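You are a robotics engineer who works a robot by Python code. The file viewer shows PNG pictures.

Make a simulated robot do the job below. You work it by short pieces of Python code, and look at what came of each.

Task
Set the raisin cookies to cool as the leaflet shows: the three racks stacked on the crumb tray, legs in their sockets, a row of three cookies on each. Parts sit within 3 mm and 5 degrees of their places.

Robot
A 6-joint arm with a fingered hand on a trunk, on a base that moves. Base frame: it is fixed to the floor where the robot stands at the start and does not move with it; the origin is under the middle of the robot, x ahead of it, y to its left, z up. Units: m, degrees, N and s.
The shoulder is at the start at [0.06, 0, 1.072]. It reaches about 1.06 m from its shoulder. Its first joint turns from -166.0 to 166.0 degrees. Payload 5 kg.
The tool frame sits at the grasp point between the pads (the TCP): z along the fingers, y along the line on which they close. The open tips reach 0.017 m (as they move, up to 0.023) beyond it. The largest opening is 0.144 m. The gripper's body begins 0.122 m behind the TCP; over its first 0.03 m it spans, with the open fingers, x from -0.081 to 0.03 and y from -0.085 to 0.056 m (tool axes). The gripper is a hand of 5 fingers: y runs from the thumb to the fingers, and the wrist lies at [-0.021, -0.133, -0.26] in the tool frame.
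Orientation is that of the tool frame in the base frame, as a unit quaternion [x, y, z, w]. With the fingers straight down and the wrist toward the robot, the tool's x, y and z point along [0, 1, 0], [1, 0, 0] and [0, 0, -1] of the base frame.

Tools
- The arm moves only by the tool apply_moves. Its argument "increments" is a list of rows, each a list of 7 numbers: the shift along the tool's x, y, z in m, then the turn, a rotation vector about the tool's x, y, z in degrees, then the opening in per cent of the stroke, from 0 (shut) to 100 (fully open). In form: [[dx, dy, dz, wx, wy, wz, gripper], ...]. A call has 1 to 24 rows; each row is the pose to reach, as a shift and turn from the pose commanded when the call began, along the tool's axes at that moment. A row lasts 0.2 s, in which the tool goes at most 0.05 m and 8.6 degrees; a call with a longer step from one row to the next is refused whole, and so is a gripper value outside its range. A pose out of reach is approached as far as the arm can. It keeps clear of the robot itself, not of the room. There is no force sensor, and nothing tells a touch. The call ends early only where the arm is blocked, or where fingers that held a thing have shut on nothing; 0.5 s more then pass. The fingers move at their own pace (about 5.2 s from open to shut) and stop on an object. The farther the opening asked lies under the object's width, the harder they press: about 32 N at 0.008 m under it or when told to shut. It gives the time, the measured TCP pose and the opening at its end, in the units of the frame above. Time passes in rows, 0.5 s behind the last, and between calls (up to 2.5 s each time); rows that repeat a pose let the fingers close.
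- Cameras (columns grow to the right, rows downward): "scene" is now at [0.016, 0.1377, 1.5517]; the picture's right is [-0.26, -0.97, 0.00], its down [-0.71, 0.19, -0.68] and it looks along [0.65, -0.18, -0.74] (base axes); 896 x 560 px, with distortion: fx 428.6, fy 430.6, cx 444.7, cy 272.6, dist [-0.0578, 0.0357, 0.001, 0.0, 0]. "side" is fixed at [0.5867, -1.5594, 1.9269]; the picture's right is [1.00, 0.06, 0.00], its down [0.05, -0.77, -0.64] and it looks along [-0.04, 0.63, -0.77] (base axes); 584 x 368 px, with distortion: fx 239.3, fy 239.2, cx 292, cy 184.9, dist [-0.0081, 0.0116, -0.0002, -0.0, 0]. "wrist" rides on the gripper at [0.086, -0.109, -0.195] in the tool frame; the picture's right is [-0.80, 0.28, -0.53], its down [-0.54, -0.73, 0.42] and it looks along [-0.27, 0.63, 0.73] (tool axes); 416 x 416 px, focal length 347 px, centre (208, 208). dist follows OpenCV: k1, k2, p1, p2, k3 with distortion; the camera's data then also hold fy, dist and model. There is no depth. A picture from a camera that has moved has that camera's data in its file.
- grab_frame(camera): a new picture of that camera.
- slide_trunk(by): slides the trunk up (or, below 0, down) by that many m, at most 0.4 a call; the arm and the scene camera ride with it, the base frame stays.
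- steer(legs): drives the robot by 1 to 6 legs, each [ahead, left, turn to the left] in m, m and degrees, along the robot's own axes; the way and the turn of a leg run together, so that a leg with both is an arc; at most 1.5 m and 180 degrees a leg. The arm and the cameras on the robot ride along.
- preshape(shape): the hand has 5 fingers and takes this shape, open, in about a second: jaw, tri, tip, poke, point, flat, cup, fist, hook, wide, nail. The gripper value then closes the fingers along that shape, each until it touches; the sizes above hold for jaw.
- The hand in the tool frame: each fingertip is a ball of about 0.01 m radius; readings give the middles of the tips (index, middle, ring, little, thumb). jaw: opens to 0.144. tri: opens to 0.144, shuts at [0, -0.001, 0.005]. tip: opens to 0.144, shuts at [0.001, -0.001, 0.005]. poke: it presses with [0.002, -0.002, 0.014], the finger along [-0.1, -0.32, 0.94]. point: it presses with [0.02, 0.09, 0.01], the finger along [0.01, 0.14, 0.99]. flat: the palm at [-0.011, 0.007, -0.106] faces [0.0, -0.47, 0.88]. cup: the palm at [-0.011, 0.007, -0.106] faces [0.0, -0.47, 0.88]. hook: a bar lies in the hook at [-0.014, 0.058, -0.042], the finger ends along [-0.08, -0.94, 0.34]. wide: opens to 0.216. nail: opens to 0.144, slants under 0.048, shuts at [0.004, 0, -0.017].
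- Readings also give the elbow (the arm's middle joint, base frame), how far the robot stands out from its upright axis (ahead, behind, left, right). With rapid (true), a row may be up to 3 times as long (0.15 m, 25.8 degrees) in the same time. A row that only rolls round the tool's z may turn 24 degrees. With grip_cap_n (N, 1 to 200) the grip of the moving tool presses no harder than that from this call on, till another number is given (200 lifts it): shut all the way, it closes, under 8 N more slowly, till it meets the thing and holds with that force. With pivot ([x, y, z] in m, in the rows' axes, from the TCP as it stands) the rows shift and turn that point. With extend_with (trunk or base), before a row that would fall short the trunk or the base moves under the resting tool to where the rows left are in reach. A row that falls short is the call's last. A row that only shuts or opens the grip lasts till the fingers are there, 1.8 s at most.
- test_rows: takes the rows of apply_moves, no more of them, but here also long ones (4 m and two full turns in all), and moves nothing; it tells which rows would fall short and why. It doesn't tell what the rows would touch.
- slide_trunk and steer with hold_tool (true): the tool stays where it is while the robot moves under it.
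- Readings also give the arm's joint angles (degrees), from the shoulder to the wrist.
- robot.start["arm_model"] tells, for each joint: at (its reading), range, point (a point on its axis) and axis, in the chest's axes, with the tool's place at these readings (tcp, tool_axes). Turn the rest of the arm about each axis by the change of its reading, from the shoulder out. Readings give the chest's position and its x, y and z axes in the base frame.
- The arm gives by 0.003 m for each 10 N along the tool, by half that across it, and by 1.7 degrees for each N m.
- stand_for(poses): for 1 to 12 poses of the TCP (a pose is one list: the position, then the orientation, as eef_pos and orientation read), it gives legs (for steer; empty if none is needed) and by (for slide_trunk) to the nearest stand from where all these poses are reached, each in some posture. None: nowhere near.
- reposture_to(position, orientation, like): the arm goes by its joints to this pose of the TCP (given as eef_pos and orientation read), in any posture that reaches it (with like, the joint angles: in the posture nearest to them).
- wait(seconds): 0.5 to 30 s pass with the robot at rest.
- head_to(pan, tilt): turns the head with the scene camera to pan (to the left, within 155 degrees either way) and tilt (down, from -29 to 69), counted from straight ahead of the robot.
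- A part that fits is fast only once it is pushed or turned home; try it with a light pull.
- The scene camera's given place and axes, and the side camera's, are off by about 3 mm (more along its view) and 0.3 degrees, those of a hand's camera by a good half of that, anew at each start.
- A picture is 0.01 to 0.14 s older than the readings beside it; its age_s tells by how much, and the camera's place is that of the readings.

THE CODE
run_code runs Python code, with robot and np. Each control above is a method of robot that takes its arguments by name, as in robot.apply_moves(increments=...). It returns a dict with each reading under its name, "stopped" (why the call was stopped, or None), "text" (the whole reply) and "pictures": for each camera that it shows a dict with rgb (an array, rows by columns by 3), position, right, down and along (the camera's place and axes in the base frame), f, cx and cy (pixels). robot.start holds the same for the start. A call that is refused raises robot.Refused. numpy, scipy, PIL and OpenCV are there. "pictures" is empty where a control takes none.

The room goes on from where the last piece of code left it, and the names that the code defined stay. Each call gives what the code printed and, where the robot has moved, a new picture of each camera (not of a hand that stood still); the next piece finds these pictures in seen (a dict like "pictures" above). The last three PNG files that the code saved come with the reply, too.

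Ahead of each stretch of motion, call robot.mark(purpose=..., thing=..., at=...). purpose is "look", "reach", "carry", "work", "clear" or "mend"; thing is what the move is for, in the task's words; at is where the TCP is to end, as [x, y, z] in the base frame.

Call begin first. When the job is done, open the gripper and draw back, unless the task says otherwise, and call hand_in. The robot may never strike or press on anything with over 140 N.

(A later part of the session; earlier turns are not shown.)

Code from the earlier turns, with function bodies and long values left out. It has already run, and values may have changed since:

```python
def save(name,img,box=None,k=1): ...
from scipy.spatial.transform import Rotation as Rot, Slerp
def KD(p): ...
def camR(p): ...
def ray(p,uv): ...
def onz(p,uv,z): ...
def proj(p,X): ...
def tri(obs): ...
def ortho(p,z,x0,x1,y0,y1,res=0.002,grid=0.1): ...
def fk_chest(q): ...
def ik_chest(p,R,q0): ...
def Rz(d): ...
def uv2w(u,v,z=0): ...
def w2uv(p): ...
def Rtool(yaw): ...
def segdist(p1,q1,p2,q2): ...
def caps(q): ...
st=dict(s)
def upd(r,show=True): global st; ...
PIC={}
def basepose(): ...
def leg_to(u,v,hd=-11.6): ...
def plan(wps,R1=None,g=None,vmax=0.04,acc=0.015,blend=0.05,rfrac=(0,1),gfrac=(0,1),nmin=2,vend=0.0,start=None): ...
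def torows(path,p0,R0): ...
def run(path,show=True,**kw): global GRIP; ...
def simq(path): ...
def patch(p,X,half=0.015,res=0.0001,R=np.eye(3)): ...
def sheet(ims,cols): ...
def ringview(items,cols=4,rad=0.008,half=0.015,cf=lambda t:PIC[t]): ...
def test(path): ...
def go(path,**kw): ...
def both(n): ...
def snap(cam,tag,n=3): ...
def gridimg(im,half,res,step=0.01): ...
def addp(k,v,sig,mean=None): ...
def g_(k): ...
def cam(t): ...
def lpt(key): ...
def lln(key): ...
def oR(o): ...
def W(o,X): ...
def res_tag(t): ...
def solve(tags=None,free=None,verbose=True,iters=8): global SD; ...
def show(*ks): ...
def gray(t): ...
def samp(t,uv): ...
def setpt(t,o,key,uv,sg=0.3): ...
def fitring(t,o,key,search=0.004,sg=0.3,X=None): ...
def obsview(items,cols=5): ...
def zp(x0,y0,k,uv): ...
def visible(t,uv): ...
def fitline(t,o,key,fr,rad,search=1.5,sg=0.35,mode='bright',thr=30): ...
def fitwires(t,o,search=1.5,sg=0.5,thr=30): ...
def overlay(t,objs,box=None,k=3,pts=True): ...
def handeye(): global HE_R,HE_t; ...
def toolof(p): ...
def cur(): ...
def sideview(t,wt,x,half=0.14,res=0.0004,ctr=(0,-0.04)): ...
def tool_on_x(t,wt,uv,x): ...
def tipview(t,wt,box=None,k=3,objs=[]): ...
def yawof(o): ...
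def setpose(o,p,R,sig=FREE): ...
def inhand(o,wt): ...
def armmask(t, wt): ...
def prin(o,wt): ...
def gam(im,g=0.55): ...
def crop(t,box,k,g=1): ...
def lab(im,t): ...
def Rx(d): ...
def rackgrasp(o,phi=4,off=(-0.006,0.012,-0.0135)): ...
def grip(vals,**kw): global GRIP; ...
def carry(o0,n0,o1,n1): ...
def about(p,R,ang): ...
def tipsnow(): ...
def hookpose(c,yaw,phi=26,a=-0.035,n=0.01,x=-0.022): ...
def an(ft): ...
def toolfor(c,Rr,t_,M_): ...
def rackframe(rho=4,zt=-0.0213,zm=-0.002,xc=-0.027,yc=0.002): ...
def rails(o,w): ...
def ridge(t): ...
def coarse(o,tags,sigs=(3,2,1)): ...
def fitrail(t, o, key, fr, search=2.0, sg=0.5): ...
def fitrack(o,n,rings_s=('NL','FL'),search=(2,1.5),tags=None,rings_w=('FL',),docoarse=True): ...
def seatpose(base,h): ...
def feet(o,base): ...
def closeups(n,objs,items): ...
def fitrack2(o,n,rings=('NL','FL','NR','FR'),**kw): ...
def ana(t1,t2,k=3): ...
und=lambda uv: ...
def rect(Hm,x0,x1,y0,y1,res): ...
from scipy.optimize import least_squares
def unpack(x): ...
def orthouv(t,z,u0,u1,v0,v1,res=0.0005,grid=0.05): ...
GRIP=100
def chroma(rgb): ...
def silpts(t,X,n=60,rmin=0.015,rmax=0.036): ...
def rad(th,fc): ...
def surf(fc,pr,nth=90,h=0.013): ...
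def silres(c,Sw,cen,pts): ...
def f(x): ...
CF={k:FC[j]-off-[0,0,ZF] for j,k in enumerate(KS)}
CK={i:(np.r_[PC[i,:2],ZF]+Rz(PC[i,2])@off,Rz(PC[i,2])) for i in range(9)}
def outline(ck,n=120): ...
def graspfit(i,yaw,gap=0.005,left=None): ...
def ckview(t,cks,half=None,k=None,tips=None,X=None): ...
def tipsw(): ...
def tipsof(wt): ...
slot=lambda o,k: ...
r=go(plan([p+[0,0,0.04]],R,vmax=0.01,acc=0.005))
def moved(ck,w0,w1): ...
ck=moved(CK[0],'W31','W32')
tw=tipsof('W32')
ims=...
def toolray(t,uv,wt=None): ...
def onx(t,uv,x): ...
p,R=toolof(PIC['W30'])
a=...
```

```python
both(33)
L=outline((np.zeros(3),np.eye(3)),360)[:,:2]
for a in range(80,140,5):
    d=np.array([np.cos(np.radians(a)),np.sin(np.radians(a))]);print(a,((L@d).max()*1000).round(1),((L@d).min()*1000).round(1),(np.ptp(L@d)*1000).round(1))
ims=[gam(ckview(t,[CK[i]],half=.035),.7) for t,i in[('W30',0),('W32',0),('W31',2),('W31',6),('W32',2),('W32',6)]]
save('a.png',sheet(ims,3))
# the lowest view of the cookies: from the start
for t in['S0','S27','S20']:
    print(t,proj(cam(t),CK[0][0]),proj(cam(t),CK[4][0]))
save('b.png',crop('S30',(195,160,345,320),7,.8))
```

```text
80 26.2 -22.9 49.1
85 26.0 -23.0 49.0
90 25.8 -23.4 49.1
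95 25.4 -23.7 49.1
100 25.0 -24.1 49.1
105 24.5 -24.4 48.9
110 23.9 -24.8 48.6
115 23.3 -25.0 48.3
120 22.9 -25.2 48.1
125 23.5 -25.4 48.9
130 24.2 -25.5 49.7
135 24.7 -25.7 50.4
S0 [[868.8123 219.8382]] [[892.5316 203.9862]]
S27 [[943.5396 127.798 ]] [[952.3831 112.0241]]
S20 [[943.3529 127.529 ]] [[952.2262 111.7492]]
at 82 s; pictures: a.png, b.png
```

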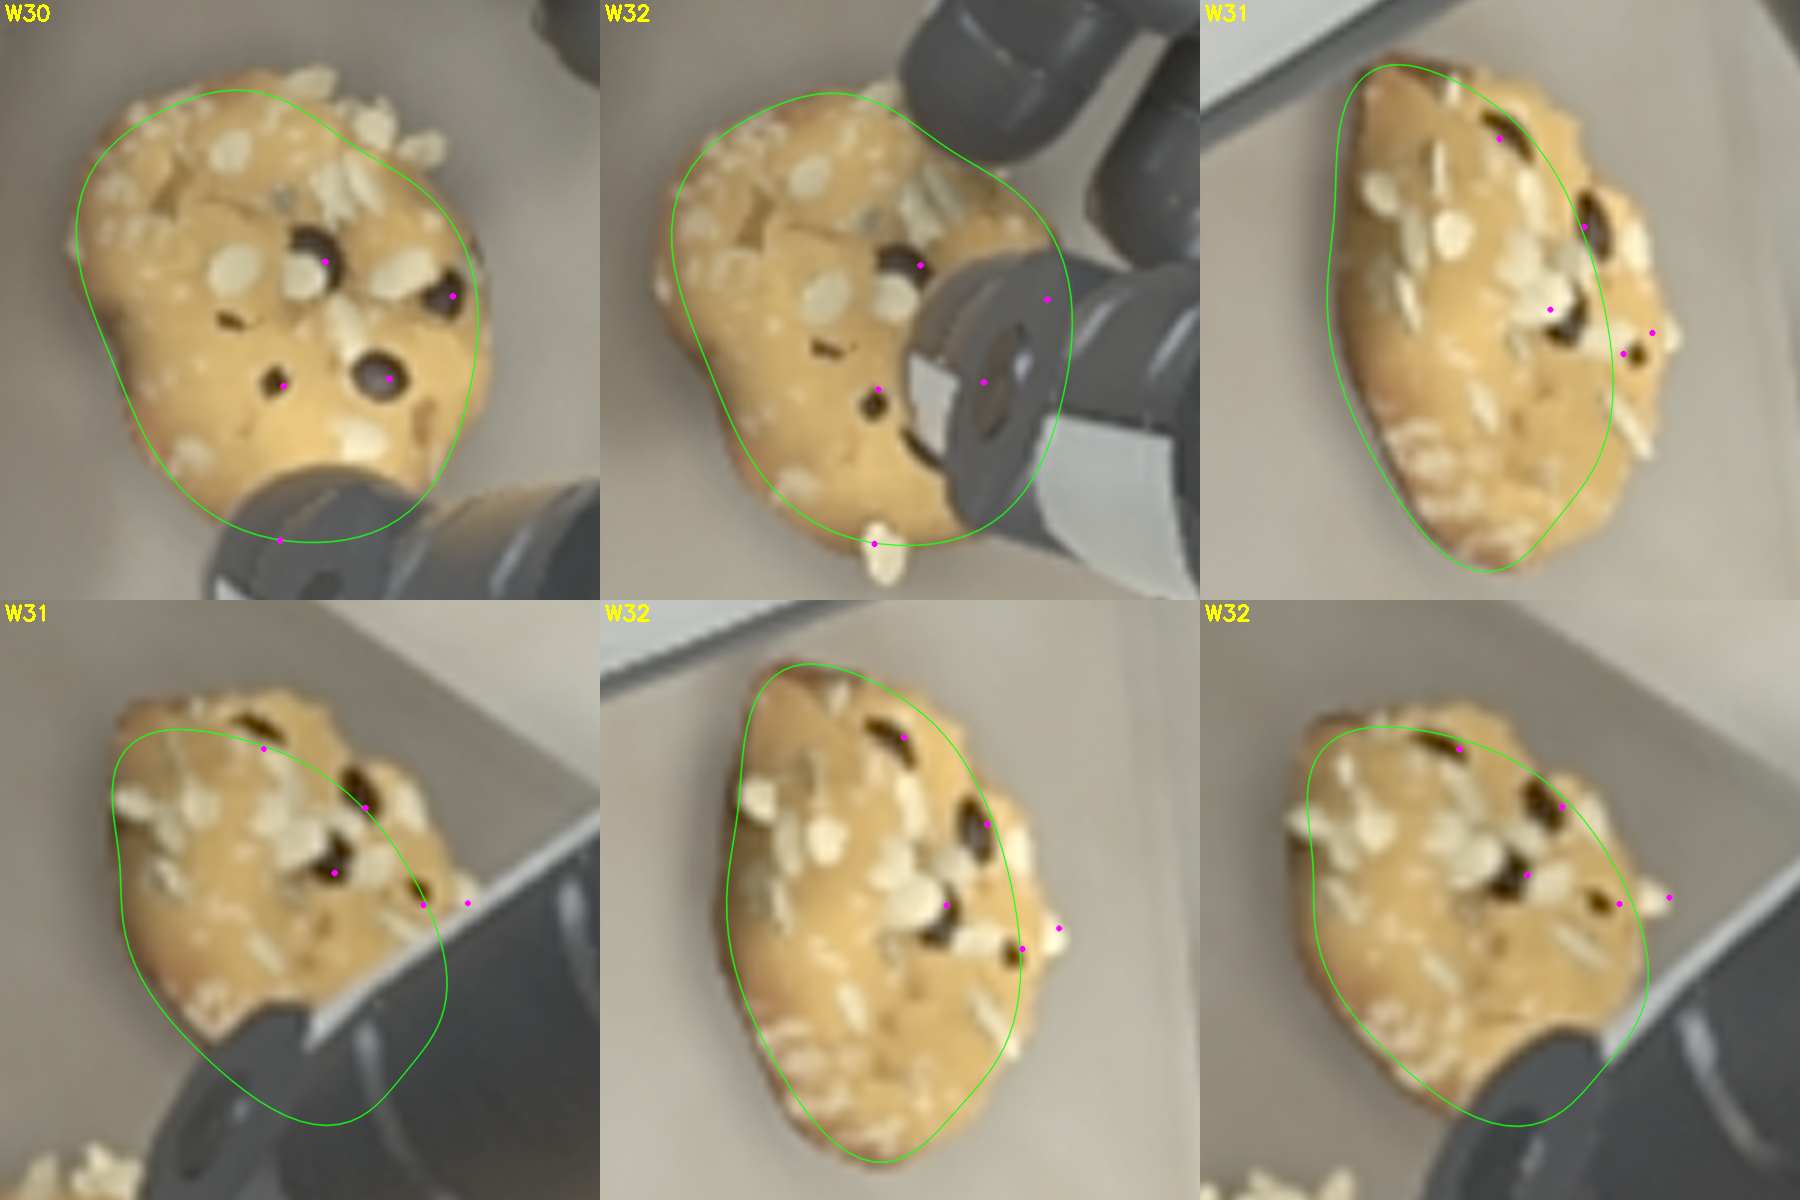

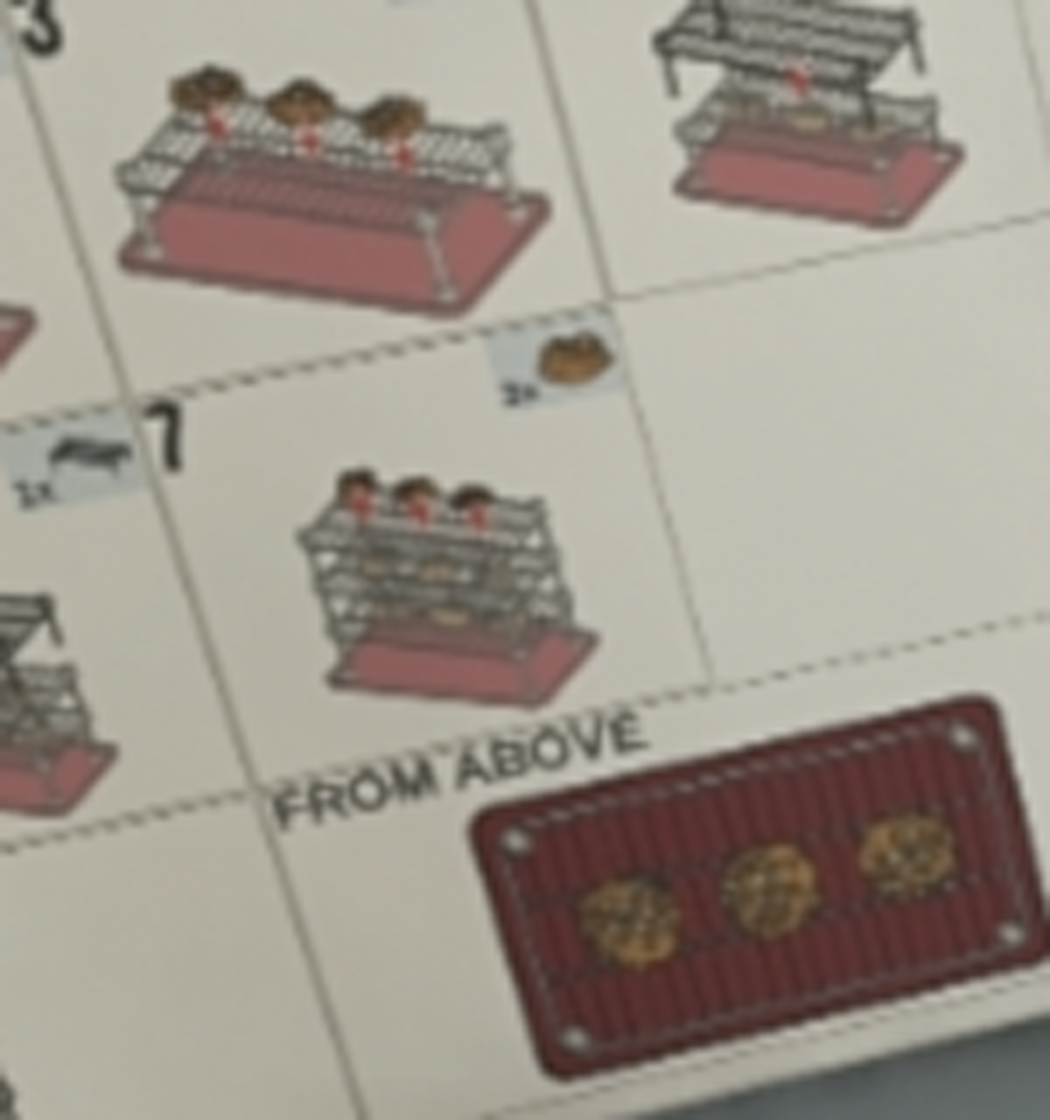

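```python
CK[0]=(CK[0][0]+[-0.0008,0.0008,0],CK[0][1])
robot.mark(purpose='mend',thing='raisin cookie',at=(CK[0][0]+[0,0,0.002]).tolist())
r=upd(robot.preshape(shape='nail'),show=False);GRIP=100;print(r['fingertips'],r['grip_width'],r['t'])
print(r['text'][-300:])
R=Rtool(-28);tg=np.r_[CK[0][0][:2],0.905]-R@[0.003,0,0]
r=go(plan([tg],R,g=40,nmin=13,gfrac=(0,0.8)),grip_cap_n=24)
print(r['fingertips'],tipsnow().round(4))
both(34);snap('side','D34')
tw=tipsof('W34')
save('a.png',sheet([gam(ckview(t+'34',[CK[0]],tips=tw,half=.06,X=tw[[0,2]].mean(0)),.7) for t in 'WSD'],3))
```

```text
[[0.0012, 0.0779, 0.0048], [-0.0135, -0.0074, -0.0619], [-0.0357, -0.0102, -0.0786], [-0.0518, -0.0108, -0.0868], [-0.0003, -0.0776, 0.0039]] 0.1338 82.6
.2904]
trunk travel left (down, up): [-0.361, 0.229]
robot x, y, heading: [-0.1244, -0.921, -11.2]
stands out: [0.781, 0.319, 0.319, 0.319]
chest position: [-0.1238, -0.9238, 0.9528]
chest axes: [[0.9803, -0.1976, -0.0011], [0.1976, 0.9803, -0.0002], [0.0011, 0.0, 1.0]]
head pan, tilt: [-14.9, 47.4]
t 86.5 rows 13 pos [0.5363, -1.1387, 0.9053] err mm [ 0.5 -1.6  1.6] rot err [-0.12  0.09 -0.27] w 0.0588 q [7.1, 11.1, 0.0, 101.9, -20.6, 35.8, 8.3] chest [-0.1238, -0.9238, 0.9528]
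[[0.0007, 0.0365, -0.0079], [-0.0128, -0.0061, -0.0676], [-0.0357, -0.0102, -0.0786], [-0.0516, -0.0125, -0.0878], [0.001, -0.0378, -0.0065]] [[ 0.0013  0.0365 -0.0074]
 [-0.0131 -0.007  -0.0674]
 [-0.0356 -0.0108 -0.0783]
 [-0.0505 -0.013  -0.0873]
 [ 0.0018 -0.0387 -0.0064]]
at 86 s; pictures: scene, wrist, side, a.png
```

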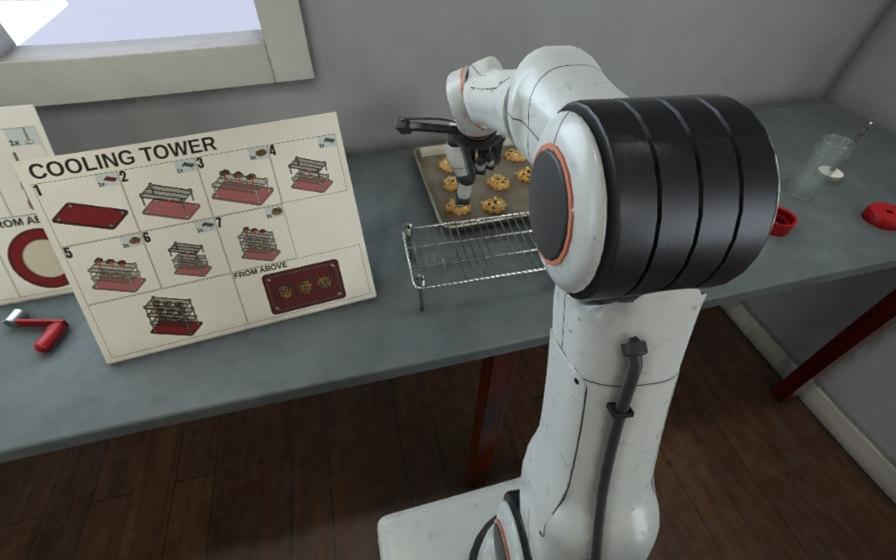

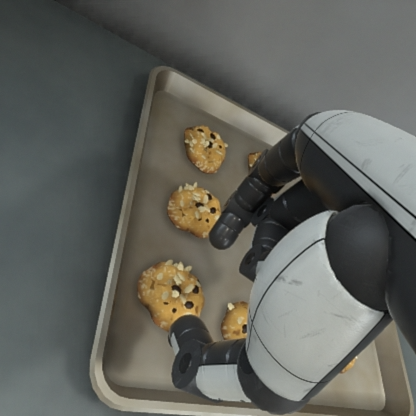

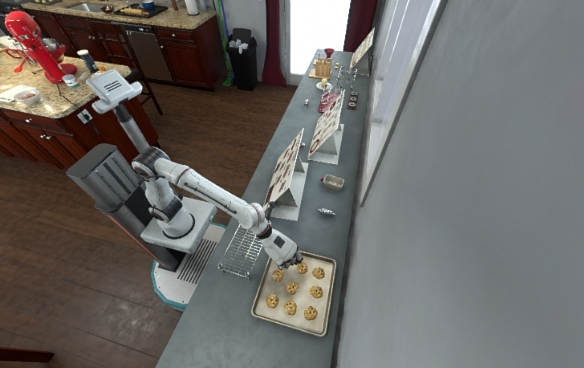

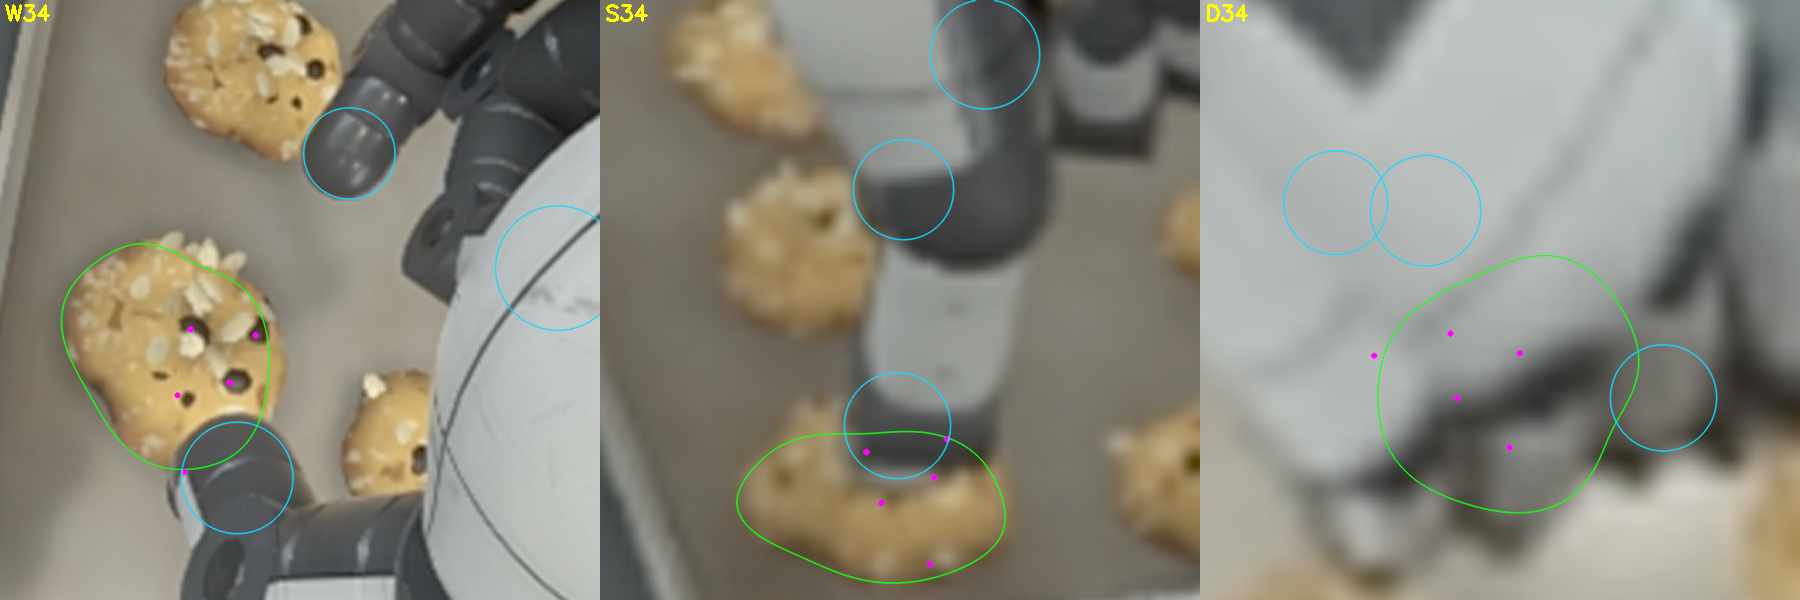

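```python
ims=[lab(crop('W34',(155,305,255,405),7,.55),'W34'),lab(crop('W34',(195,160,295,260),7,.55),'W34')]
save('a.png',sheet(ims,2))
save('b.png',sheet([lab(crop('S34',(435,165,495,225),10,.6),'S'),lab(crop('D34',(270,240,310,280),15,.6),'D')],2))
```

```text
at 86 s; pictures: a.png, b.png
```

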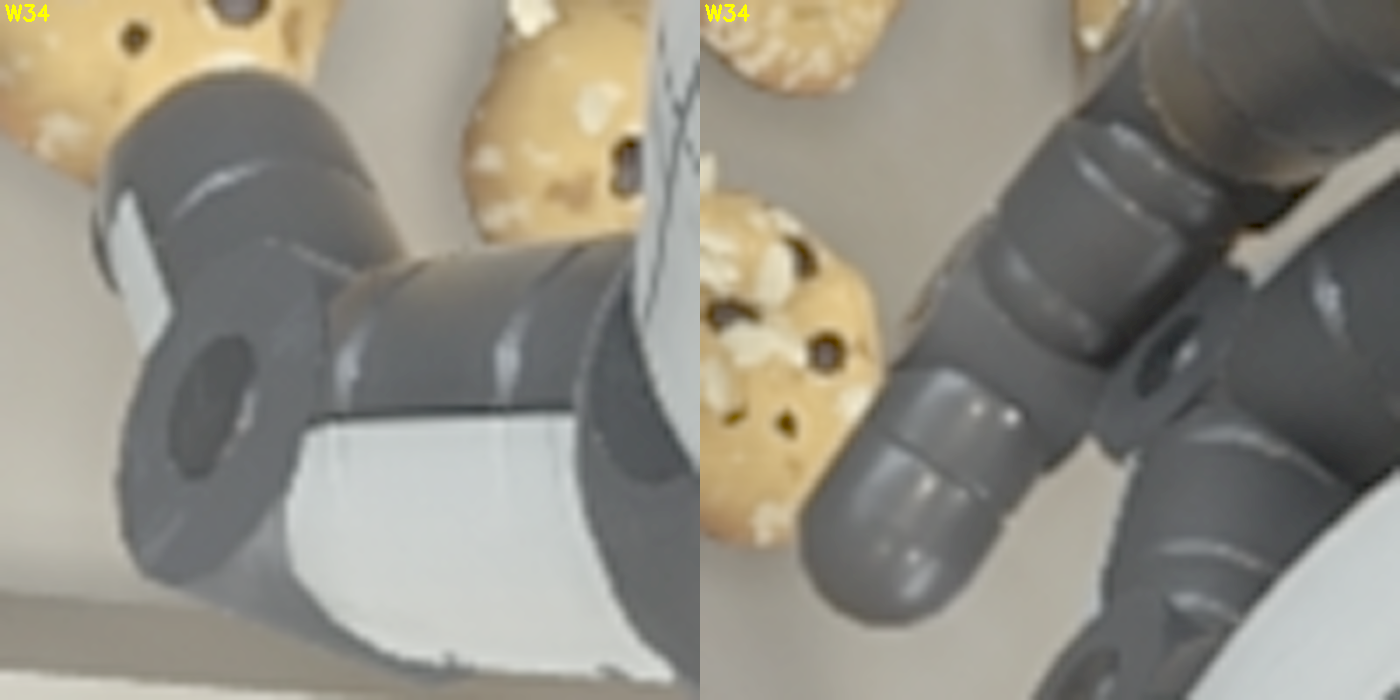

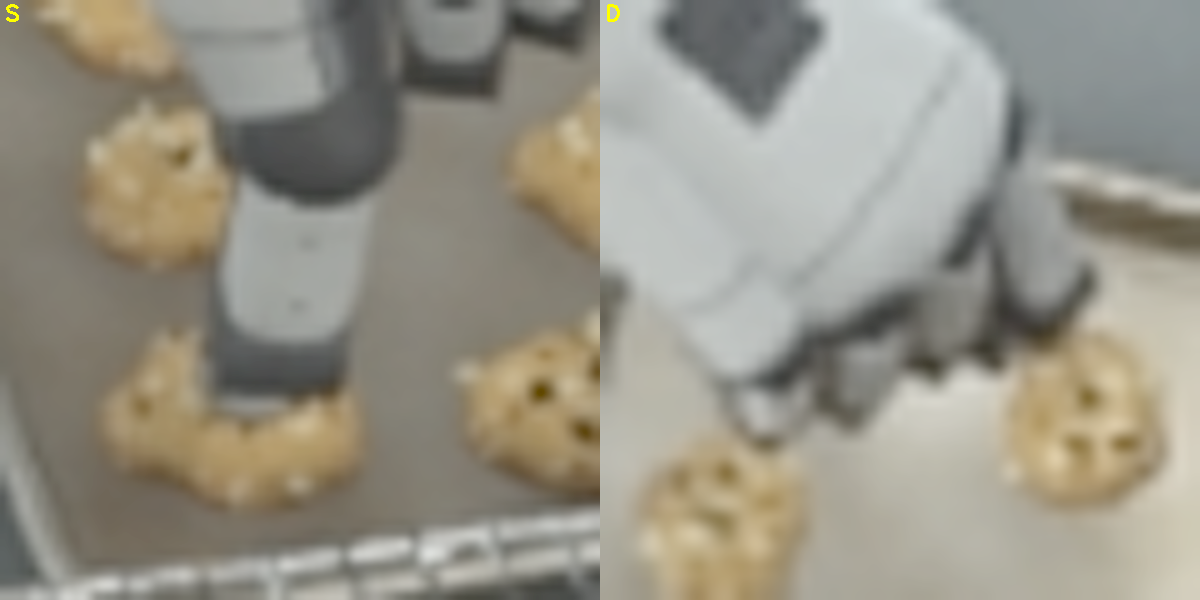

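```python
def sag():
    # commanded minus measured pose, tool axes (mm); from the curled fingers, which stand still
    return ((tipsnow()-np.array(st['fingertips']))[2:4].mean(0)*1000).round(1)
CK[0]=(CK[0][0]+[0,-0.0009,0],CK[0][1])
print(sag())
R=Rtool(-28);tg=np.r_[CK[0][0][:2],0.8695]-R@[0.001,-0.0007,0]
r=go(plan([tg],R,vmax=0.012,acc=0.006));print(r['fingertips'],sag(),cur()[0])
both(35);tw=tipsof('W35');print(tw.round(4))
save('a.png',sheet([gam(ckview(t+'35',[CK[0]],tips=tw[[0,2]],half=.055,X=tw[[0,2]].mean(0)),.7) for t in 'WS'],2))
```

```text
[ 0.6 -0.6  0.4]
t 88.0 rows 6 pos [0.5365, -1.1362, 0.8704] err mm [-0.4  0.7 -0.1] rot err [-0.2  -0.19  0.43] w 0.0576 q [6.9, 13.0, 0.0, 104.9, -20.8, 29.9, 11.7] chest [-0.1237, -0.9238, 0.9528]
[[0.0002, 0.0391, -0.0072], [-0.0129, -0.0053, -0.0664], [-0.0357, -0.0102, -0.0786], [-0.0505, -0.011, -0.0881], [0.0007, -0.0399, -0.0089]] [-0.5 -0.1  0.3] [ 0.5359 -1.1361  0.8694]
[[ 0.5707 -1.154   0.8768]
 [ 0.5251 -1.1448  0.9358]
 [ 0.5009 -1.117   0.8781]]
at 88 s; pictures: scene, wrist, side, a.png
```

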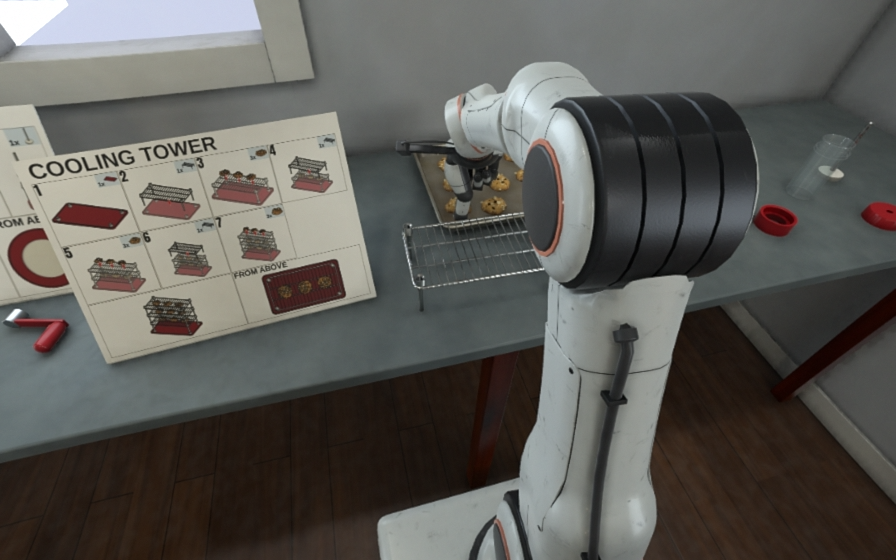

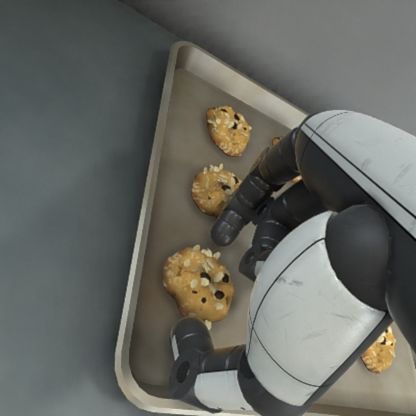

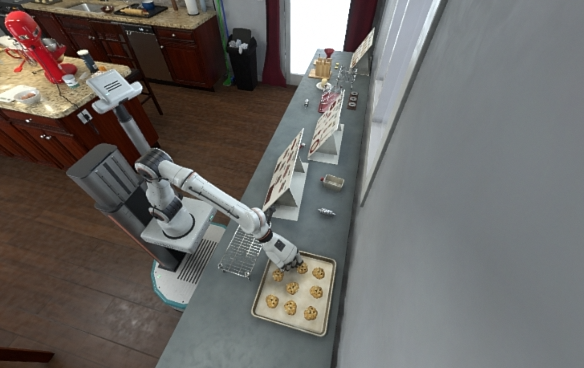

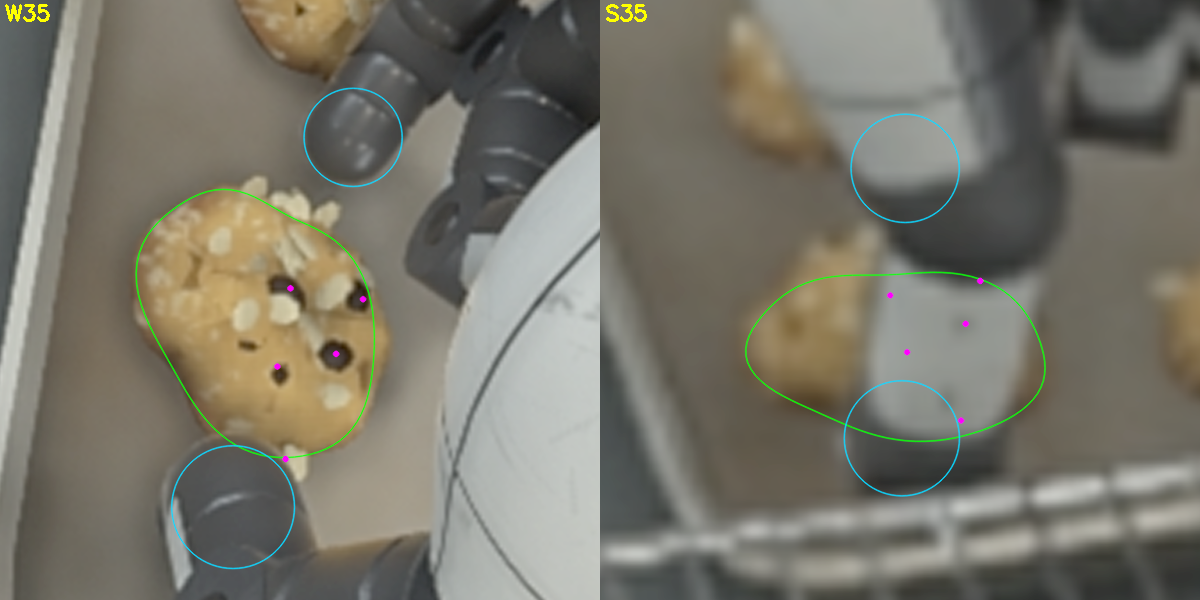

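```python
r=upd(robot.apply_moves(increments=[[0,0,0.002,0,0,0,40],[0,0,0.003,0,0,0,0]]+[[0,0,0.003,0,0,0,0]]*5,grip_cap_n=5),show=False);GRIP=0
print(r['t'],r['stopped'],r['grip_width'],r['fingertips'],sag(),cur()[0],tipsnow()[[0,4]].round(4))
both(36);tw=tipsof('W36');print(tw.round(4))
save('a.png',sheet([gam(ckview(t+'36',[CK[0]],tips=tw[[0,2]],half=.055,X=tw[[0,2]].mean(0)),.7) for t in 'WS'],2))
```

```text
89.9 None 0.032 [[0.0026, 0.0243, -0.0175], [-0.0124, -0.0066, -0.0743], [-0.0345, -0.0098, -0.085], [-0.051, -0.0105, -0.0925], [0.0021, -0.0284, -0.0193]] [-0.3 -1.6  1.3] [ 0.5372 -1.1367  0.8676] [[ 0.0027  0.0232 -0.0153]
 [ 0.0035 -0.0291 -0.0176]]
[[ 0.5599 -1.1456  0.8852]
 [ 0.5253 -1.1443  0.9419]
 [ 0.513  -1.1216  0.8867]]
at 90 s; pictures: scene, wrist, side, a.png
```

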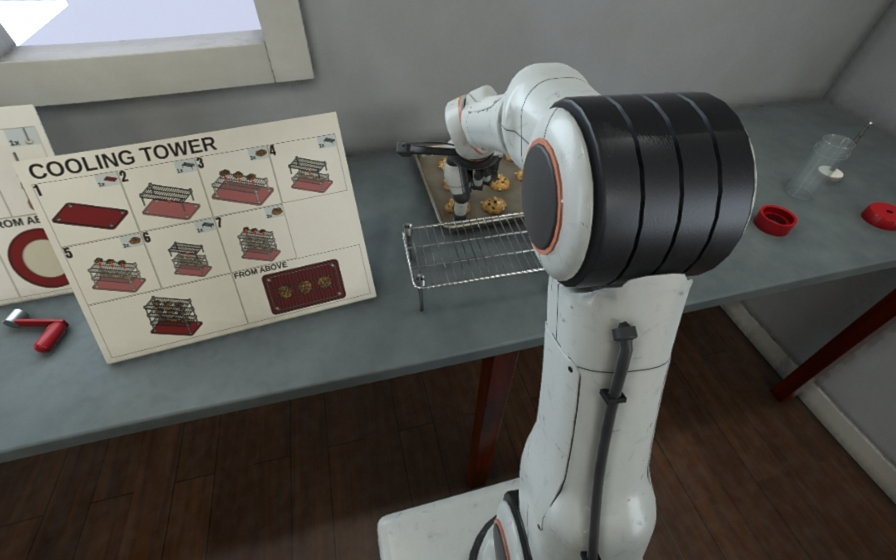

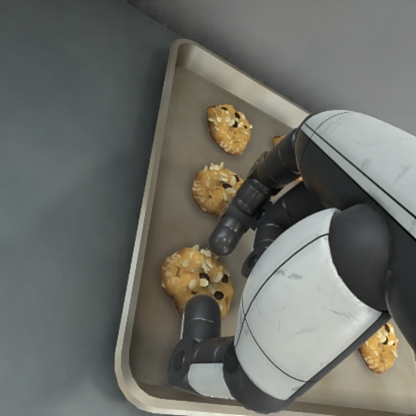

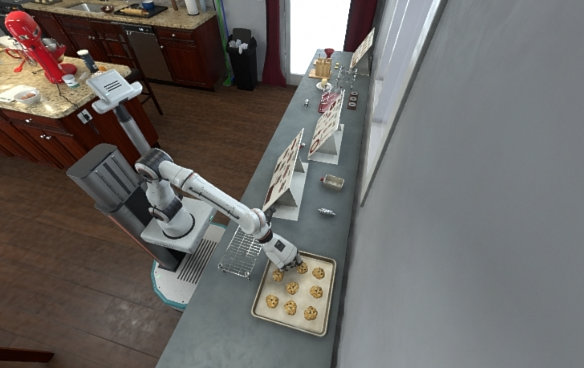

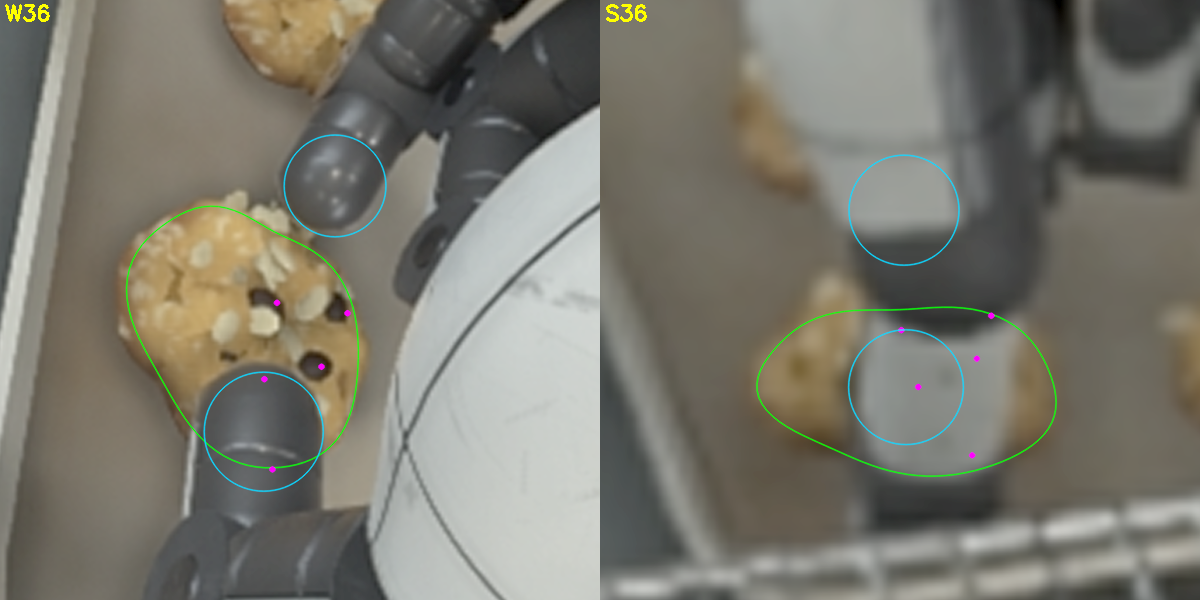

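```python
snap('side','D36')
ims=[lab(crop('W36',(155,290,265,400),7,.55),'W36'),lab(crop('W36',(195,155,305,265),7,.55),'W36')]
save('a.png',sheet(ims,2))
save('b.png',sheet([lab(crop('S36',(435,170,495,230),10,.6),'S'),lab(crop('D36',(270,240,310,280),15,.6),'D')],2))
a=[lab(gam(orthouv(t,z,0.66,0.80,-1.05,-0.93,0.0003,0.01),.7),t+' %.3f'%z) for z in(0.885,0.890) for t in['W28','W36','S30','D30']]
save('c.png',sheet(a,4))
```

```text
at 90 s; pictures: a.png, b.png, c.png
```

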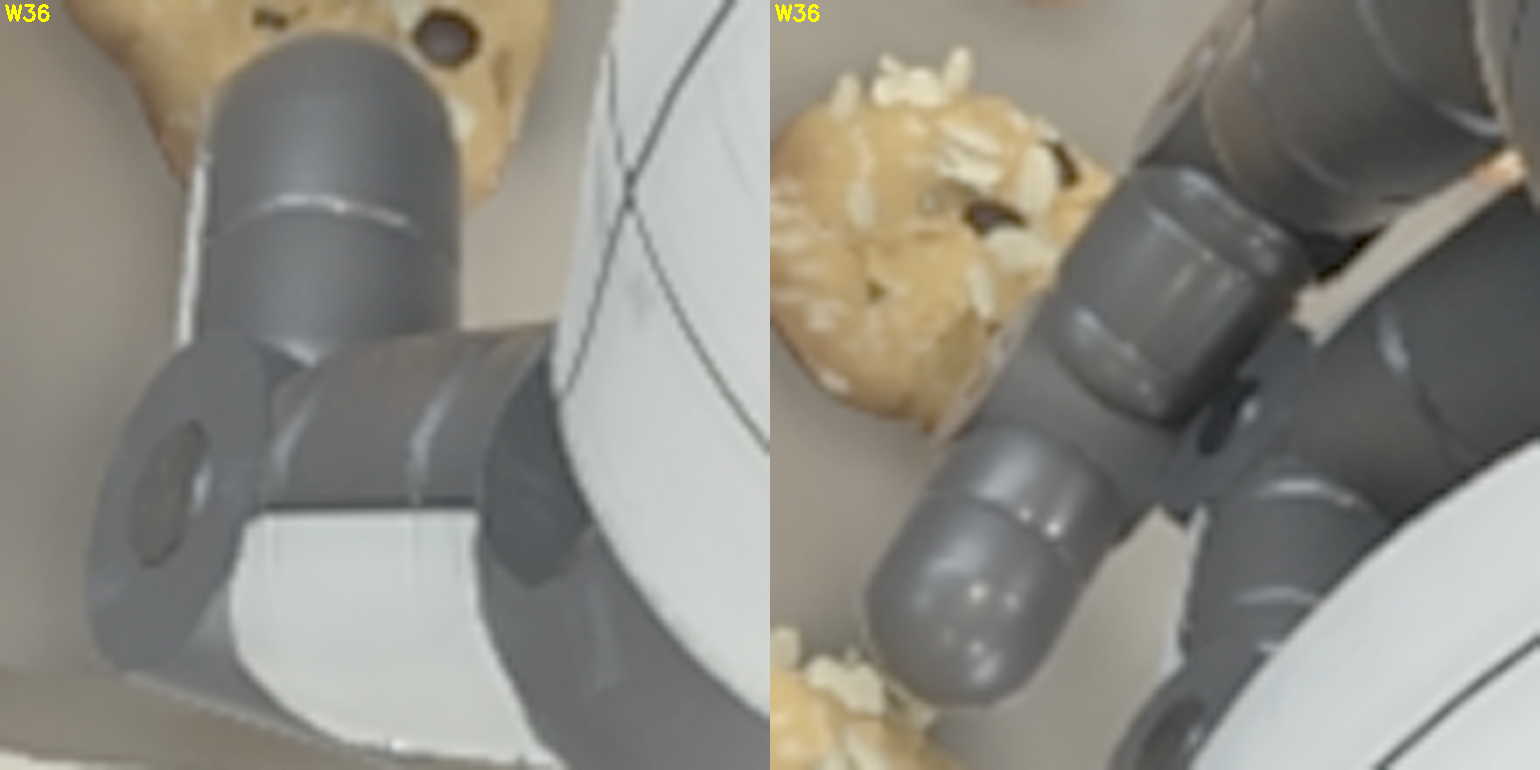

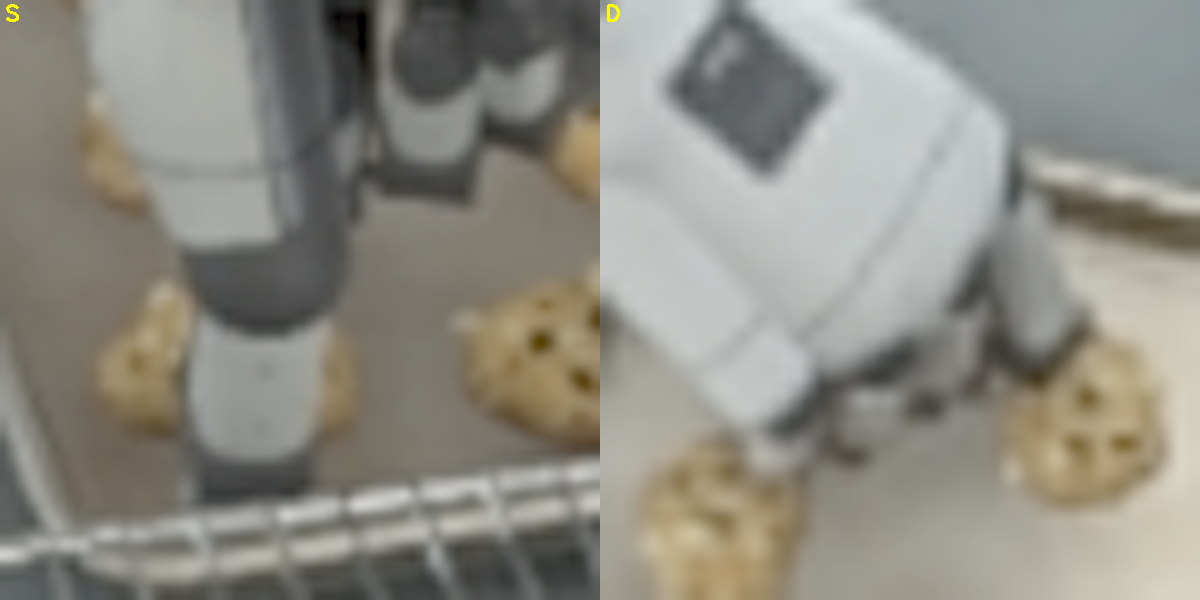

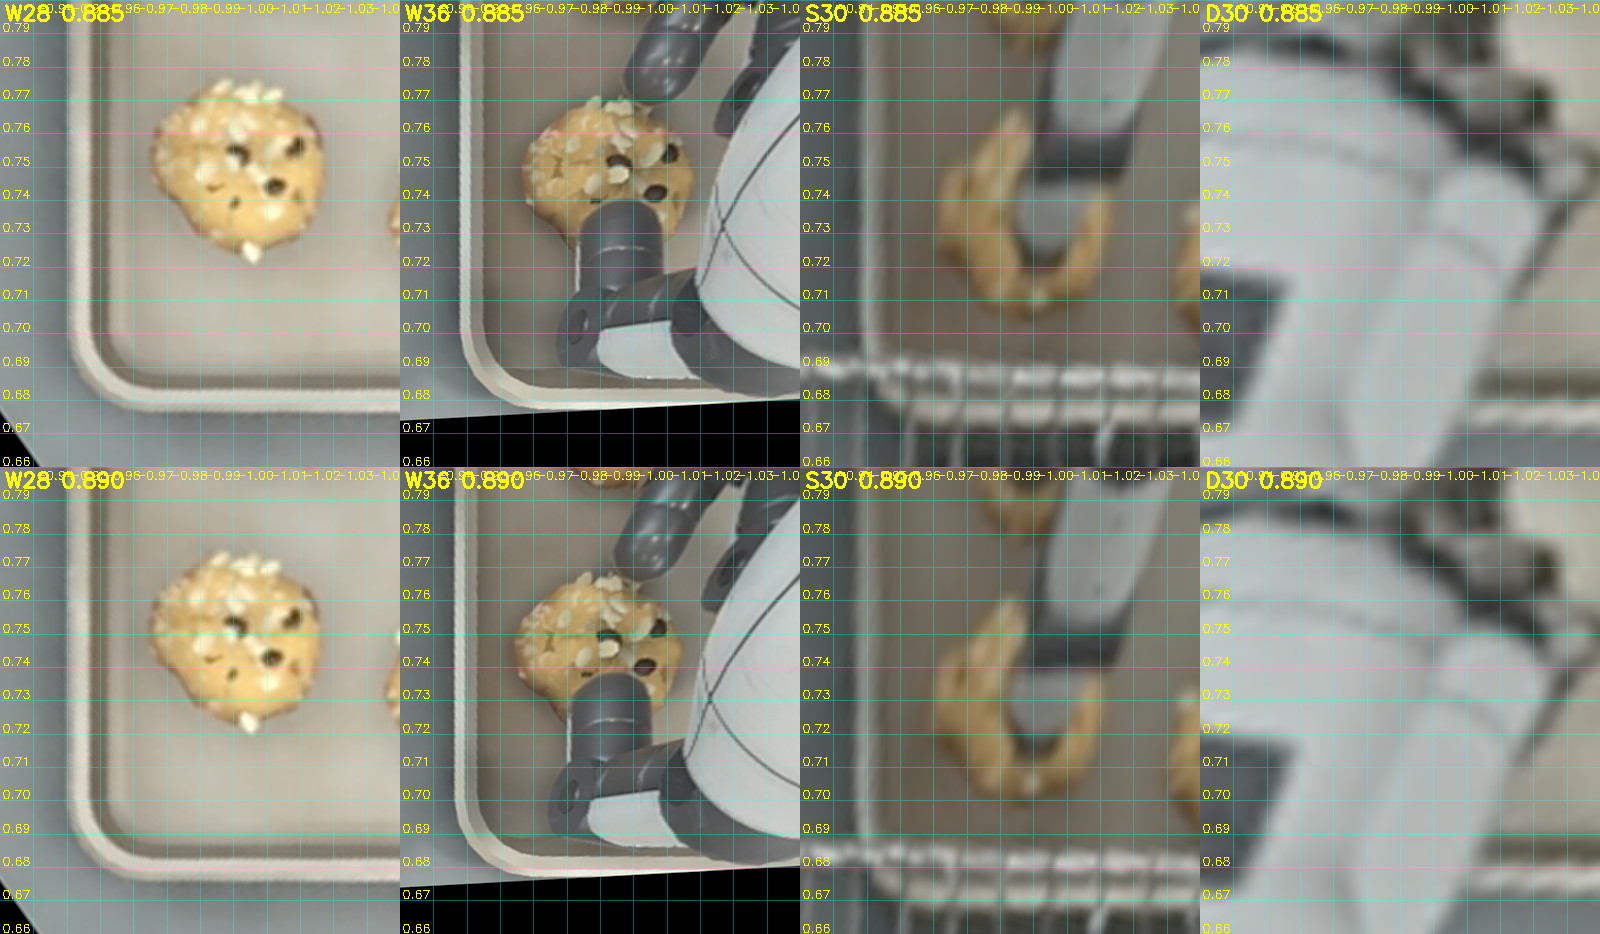

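```python
print(st['fingertips'])
for x in(.011,.013,.015): print('th IP',onx('W36',zp(155,290,7,(168,490)),x),'W34',onx('W34',zp(155,305,7,(212,405)),x))
for x in(.0,.002,.004): print('idx DIP centre',onx('W36',zp(195,155,7,(1075-770,440)),x))
p,R=toolof(PIC['W36'])
for nm,a,b in[('shell corner',zp(155,290,7,(398,745)),zp(435,170,10,(257,428))),('shell 2',zp(155,290,7,(520,755)),zp(435,170,10,(265,372)))]:
    X,e=tri([(cam('W36'),a),(cam('S36'),b)]);print(nm,(R.T@(X-p)*1000).round(1),e)
# cookie fit from raisins
def ckfit(obs,ck0,free6=False,sig=None):
    def mk(x): return ck0[0]+x[:3],Rot.from_rotvec(x[3:]).as_matrix()@ck0[1]
    sg=np.array(sig if sig is not None else ([.01]*3+[.3]*3 if free6 else [.01,.01,1e-5,1e-4,1e-4,.5]));cs={t:cam(t) for t,_,_ in obs}
    def f(x):
        p,R=mk(x);return np.r_[np.concatenate([(proj(cs[t],p+R@CF[k])[0]-uv)/0.5 for t,k,uv in obs]),x/sg]
    s=least_squares(f,np.zeros(6),x_scale=sg);return mk(s.x)
def blob(t,uv,r):
    im=PIC[t]['rgb'][...,0].astype(float);uv=np.array(uv,float)
    for _ in range(6):
        y,x=np.mgrid[int(uv[1]-r-1):int(uv[1]+r+2),int(uv[0]-r-1):int(uv[0]+r+2)];m=np.hypot(x-uv[0],y-uv[1])<=r;v=im[y,x];hi=np.percentile(v[m],80);lo=v[m].min()
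        w=np.clip((0.75*hi+0.25*lo-v)/(0.35*(hi-lo)+1e-6),0,1)*m;uv=np.array([(w*x).sum(),(w*y).sum()])/w.sum()
    return uv
def ckobs(t,ck,keys='abs'):
    c=cam(t);o=[]
    for k in keys:
        X=ck[0]+ck[1]@CF[k];sc=c['f']/((X-c['position'])@c['along']);o.append((t,k,blob(t,proj(c,X)[0],max(2.2,sc*(0.0035 if k=='s' else 0.005)))))
    return o
for t in['W30','W31','W34','W35','W36']:
    ck=ckfit(ckobs(t,CK[0],'abs' if t!='W36' else 'ab'),CK[0]);p,R=toolof(PIC[t]);L=(outline(ck,360)-p)@R
    print(t,ck[0].round(4),np.degrees(np.arctan2(ck[1][1,0],ck[1][0,0])).round(1),'in tool',(R.T@(ck[0]-p)*1000).round(1),[ (np.round(L[abs(L[:,0]-x)<.004,1].max()*1000,1),np.round(L[abs(L[:,0]-x)<.004,1].min()*1000,1)) for x in(-.013,.002,.011)])
```

```text
[[0.0026, 0.0243, -0.0175], [-0.0124, -0.0066, -0.0743], [-0.0345, -0.0098, -0.085], [-0.051, -0.0105, -0.0925], [0.0021, -0.0284, -0.0193]]
th IP [ 11.  -59.2 -26.3] W34 [ 11.  -61.4 -34.3]
th IP [ 13.  -60.5 -30.7] W34 [ 13.  -62.7 -38.5]
th IP [ 15.  -61.8 -35.1] W34 [ 15.  -63.9 -42.6]
idx DIP centre [  0.   47.1 -21.4]
idx DIP centre [  2.   43.5 -25.4]
idx DIP centre [  4.   40.  -29.3]
shell corner [ -2.7 -71.7 -42.9] [0.0001, 0.0001]
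shell 2 [ -3.5 -72.2 -56.5] [0.0003, 0.0003]
W30 [ 0.5373 -1.1347  0.863 ] -142.3 in tool [-0.3  3.  46.8] [(np.float64(25.3), np.float64(-21.2)), (np.float64(26.1), np.float64(-22.3)), (np.float64(26.2), np.float64(-19.8))]
W31 [ 0.5362 -1.1355  0.863 ] -139.1 in tool [-0.6 -0.7 20.2] [(np.float64(22.0), np.float64(-24.9)), (np.float64(22.0), np.float64(-25.9)), (np.float64(22.0), np.float64(-23.2))]
W34 [ 0.5358 -1.1361  0.863 ] -136.7 in tool [ 2.8 -0.8 43.6] [(np.float64(22.3), np.float64(-23.5)), (np.float64(23.2), np.float64(-25.5)), (np.float64(21.3), np.float64(-24.0))]
W35 [ 0.5353 -1.1352  0.863 ] -137.2 in tool [ 0.5 -1.   6.4] [(np.float64(22.6), np.float64(-24.7)), (np.float64(22.4), np.float64(-25.8)), (np.float64(20.7), np.float64(-23.3))]
W36 [ 0.5354 -1.1328  0.863 ] -139.0 in tool [ 2.6 -3.4  4.5] [(np.float64(19.5), np.float64(-26.2)), (np.float64(20.1), np.float64(-28.3)), (np.float64(18.7), np.float64(-26.7))]
at 90 s; pictures: none, as the robot has not moved
```

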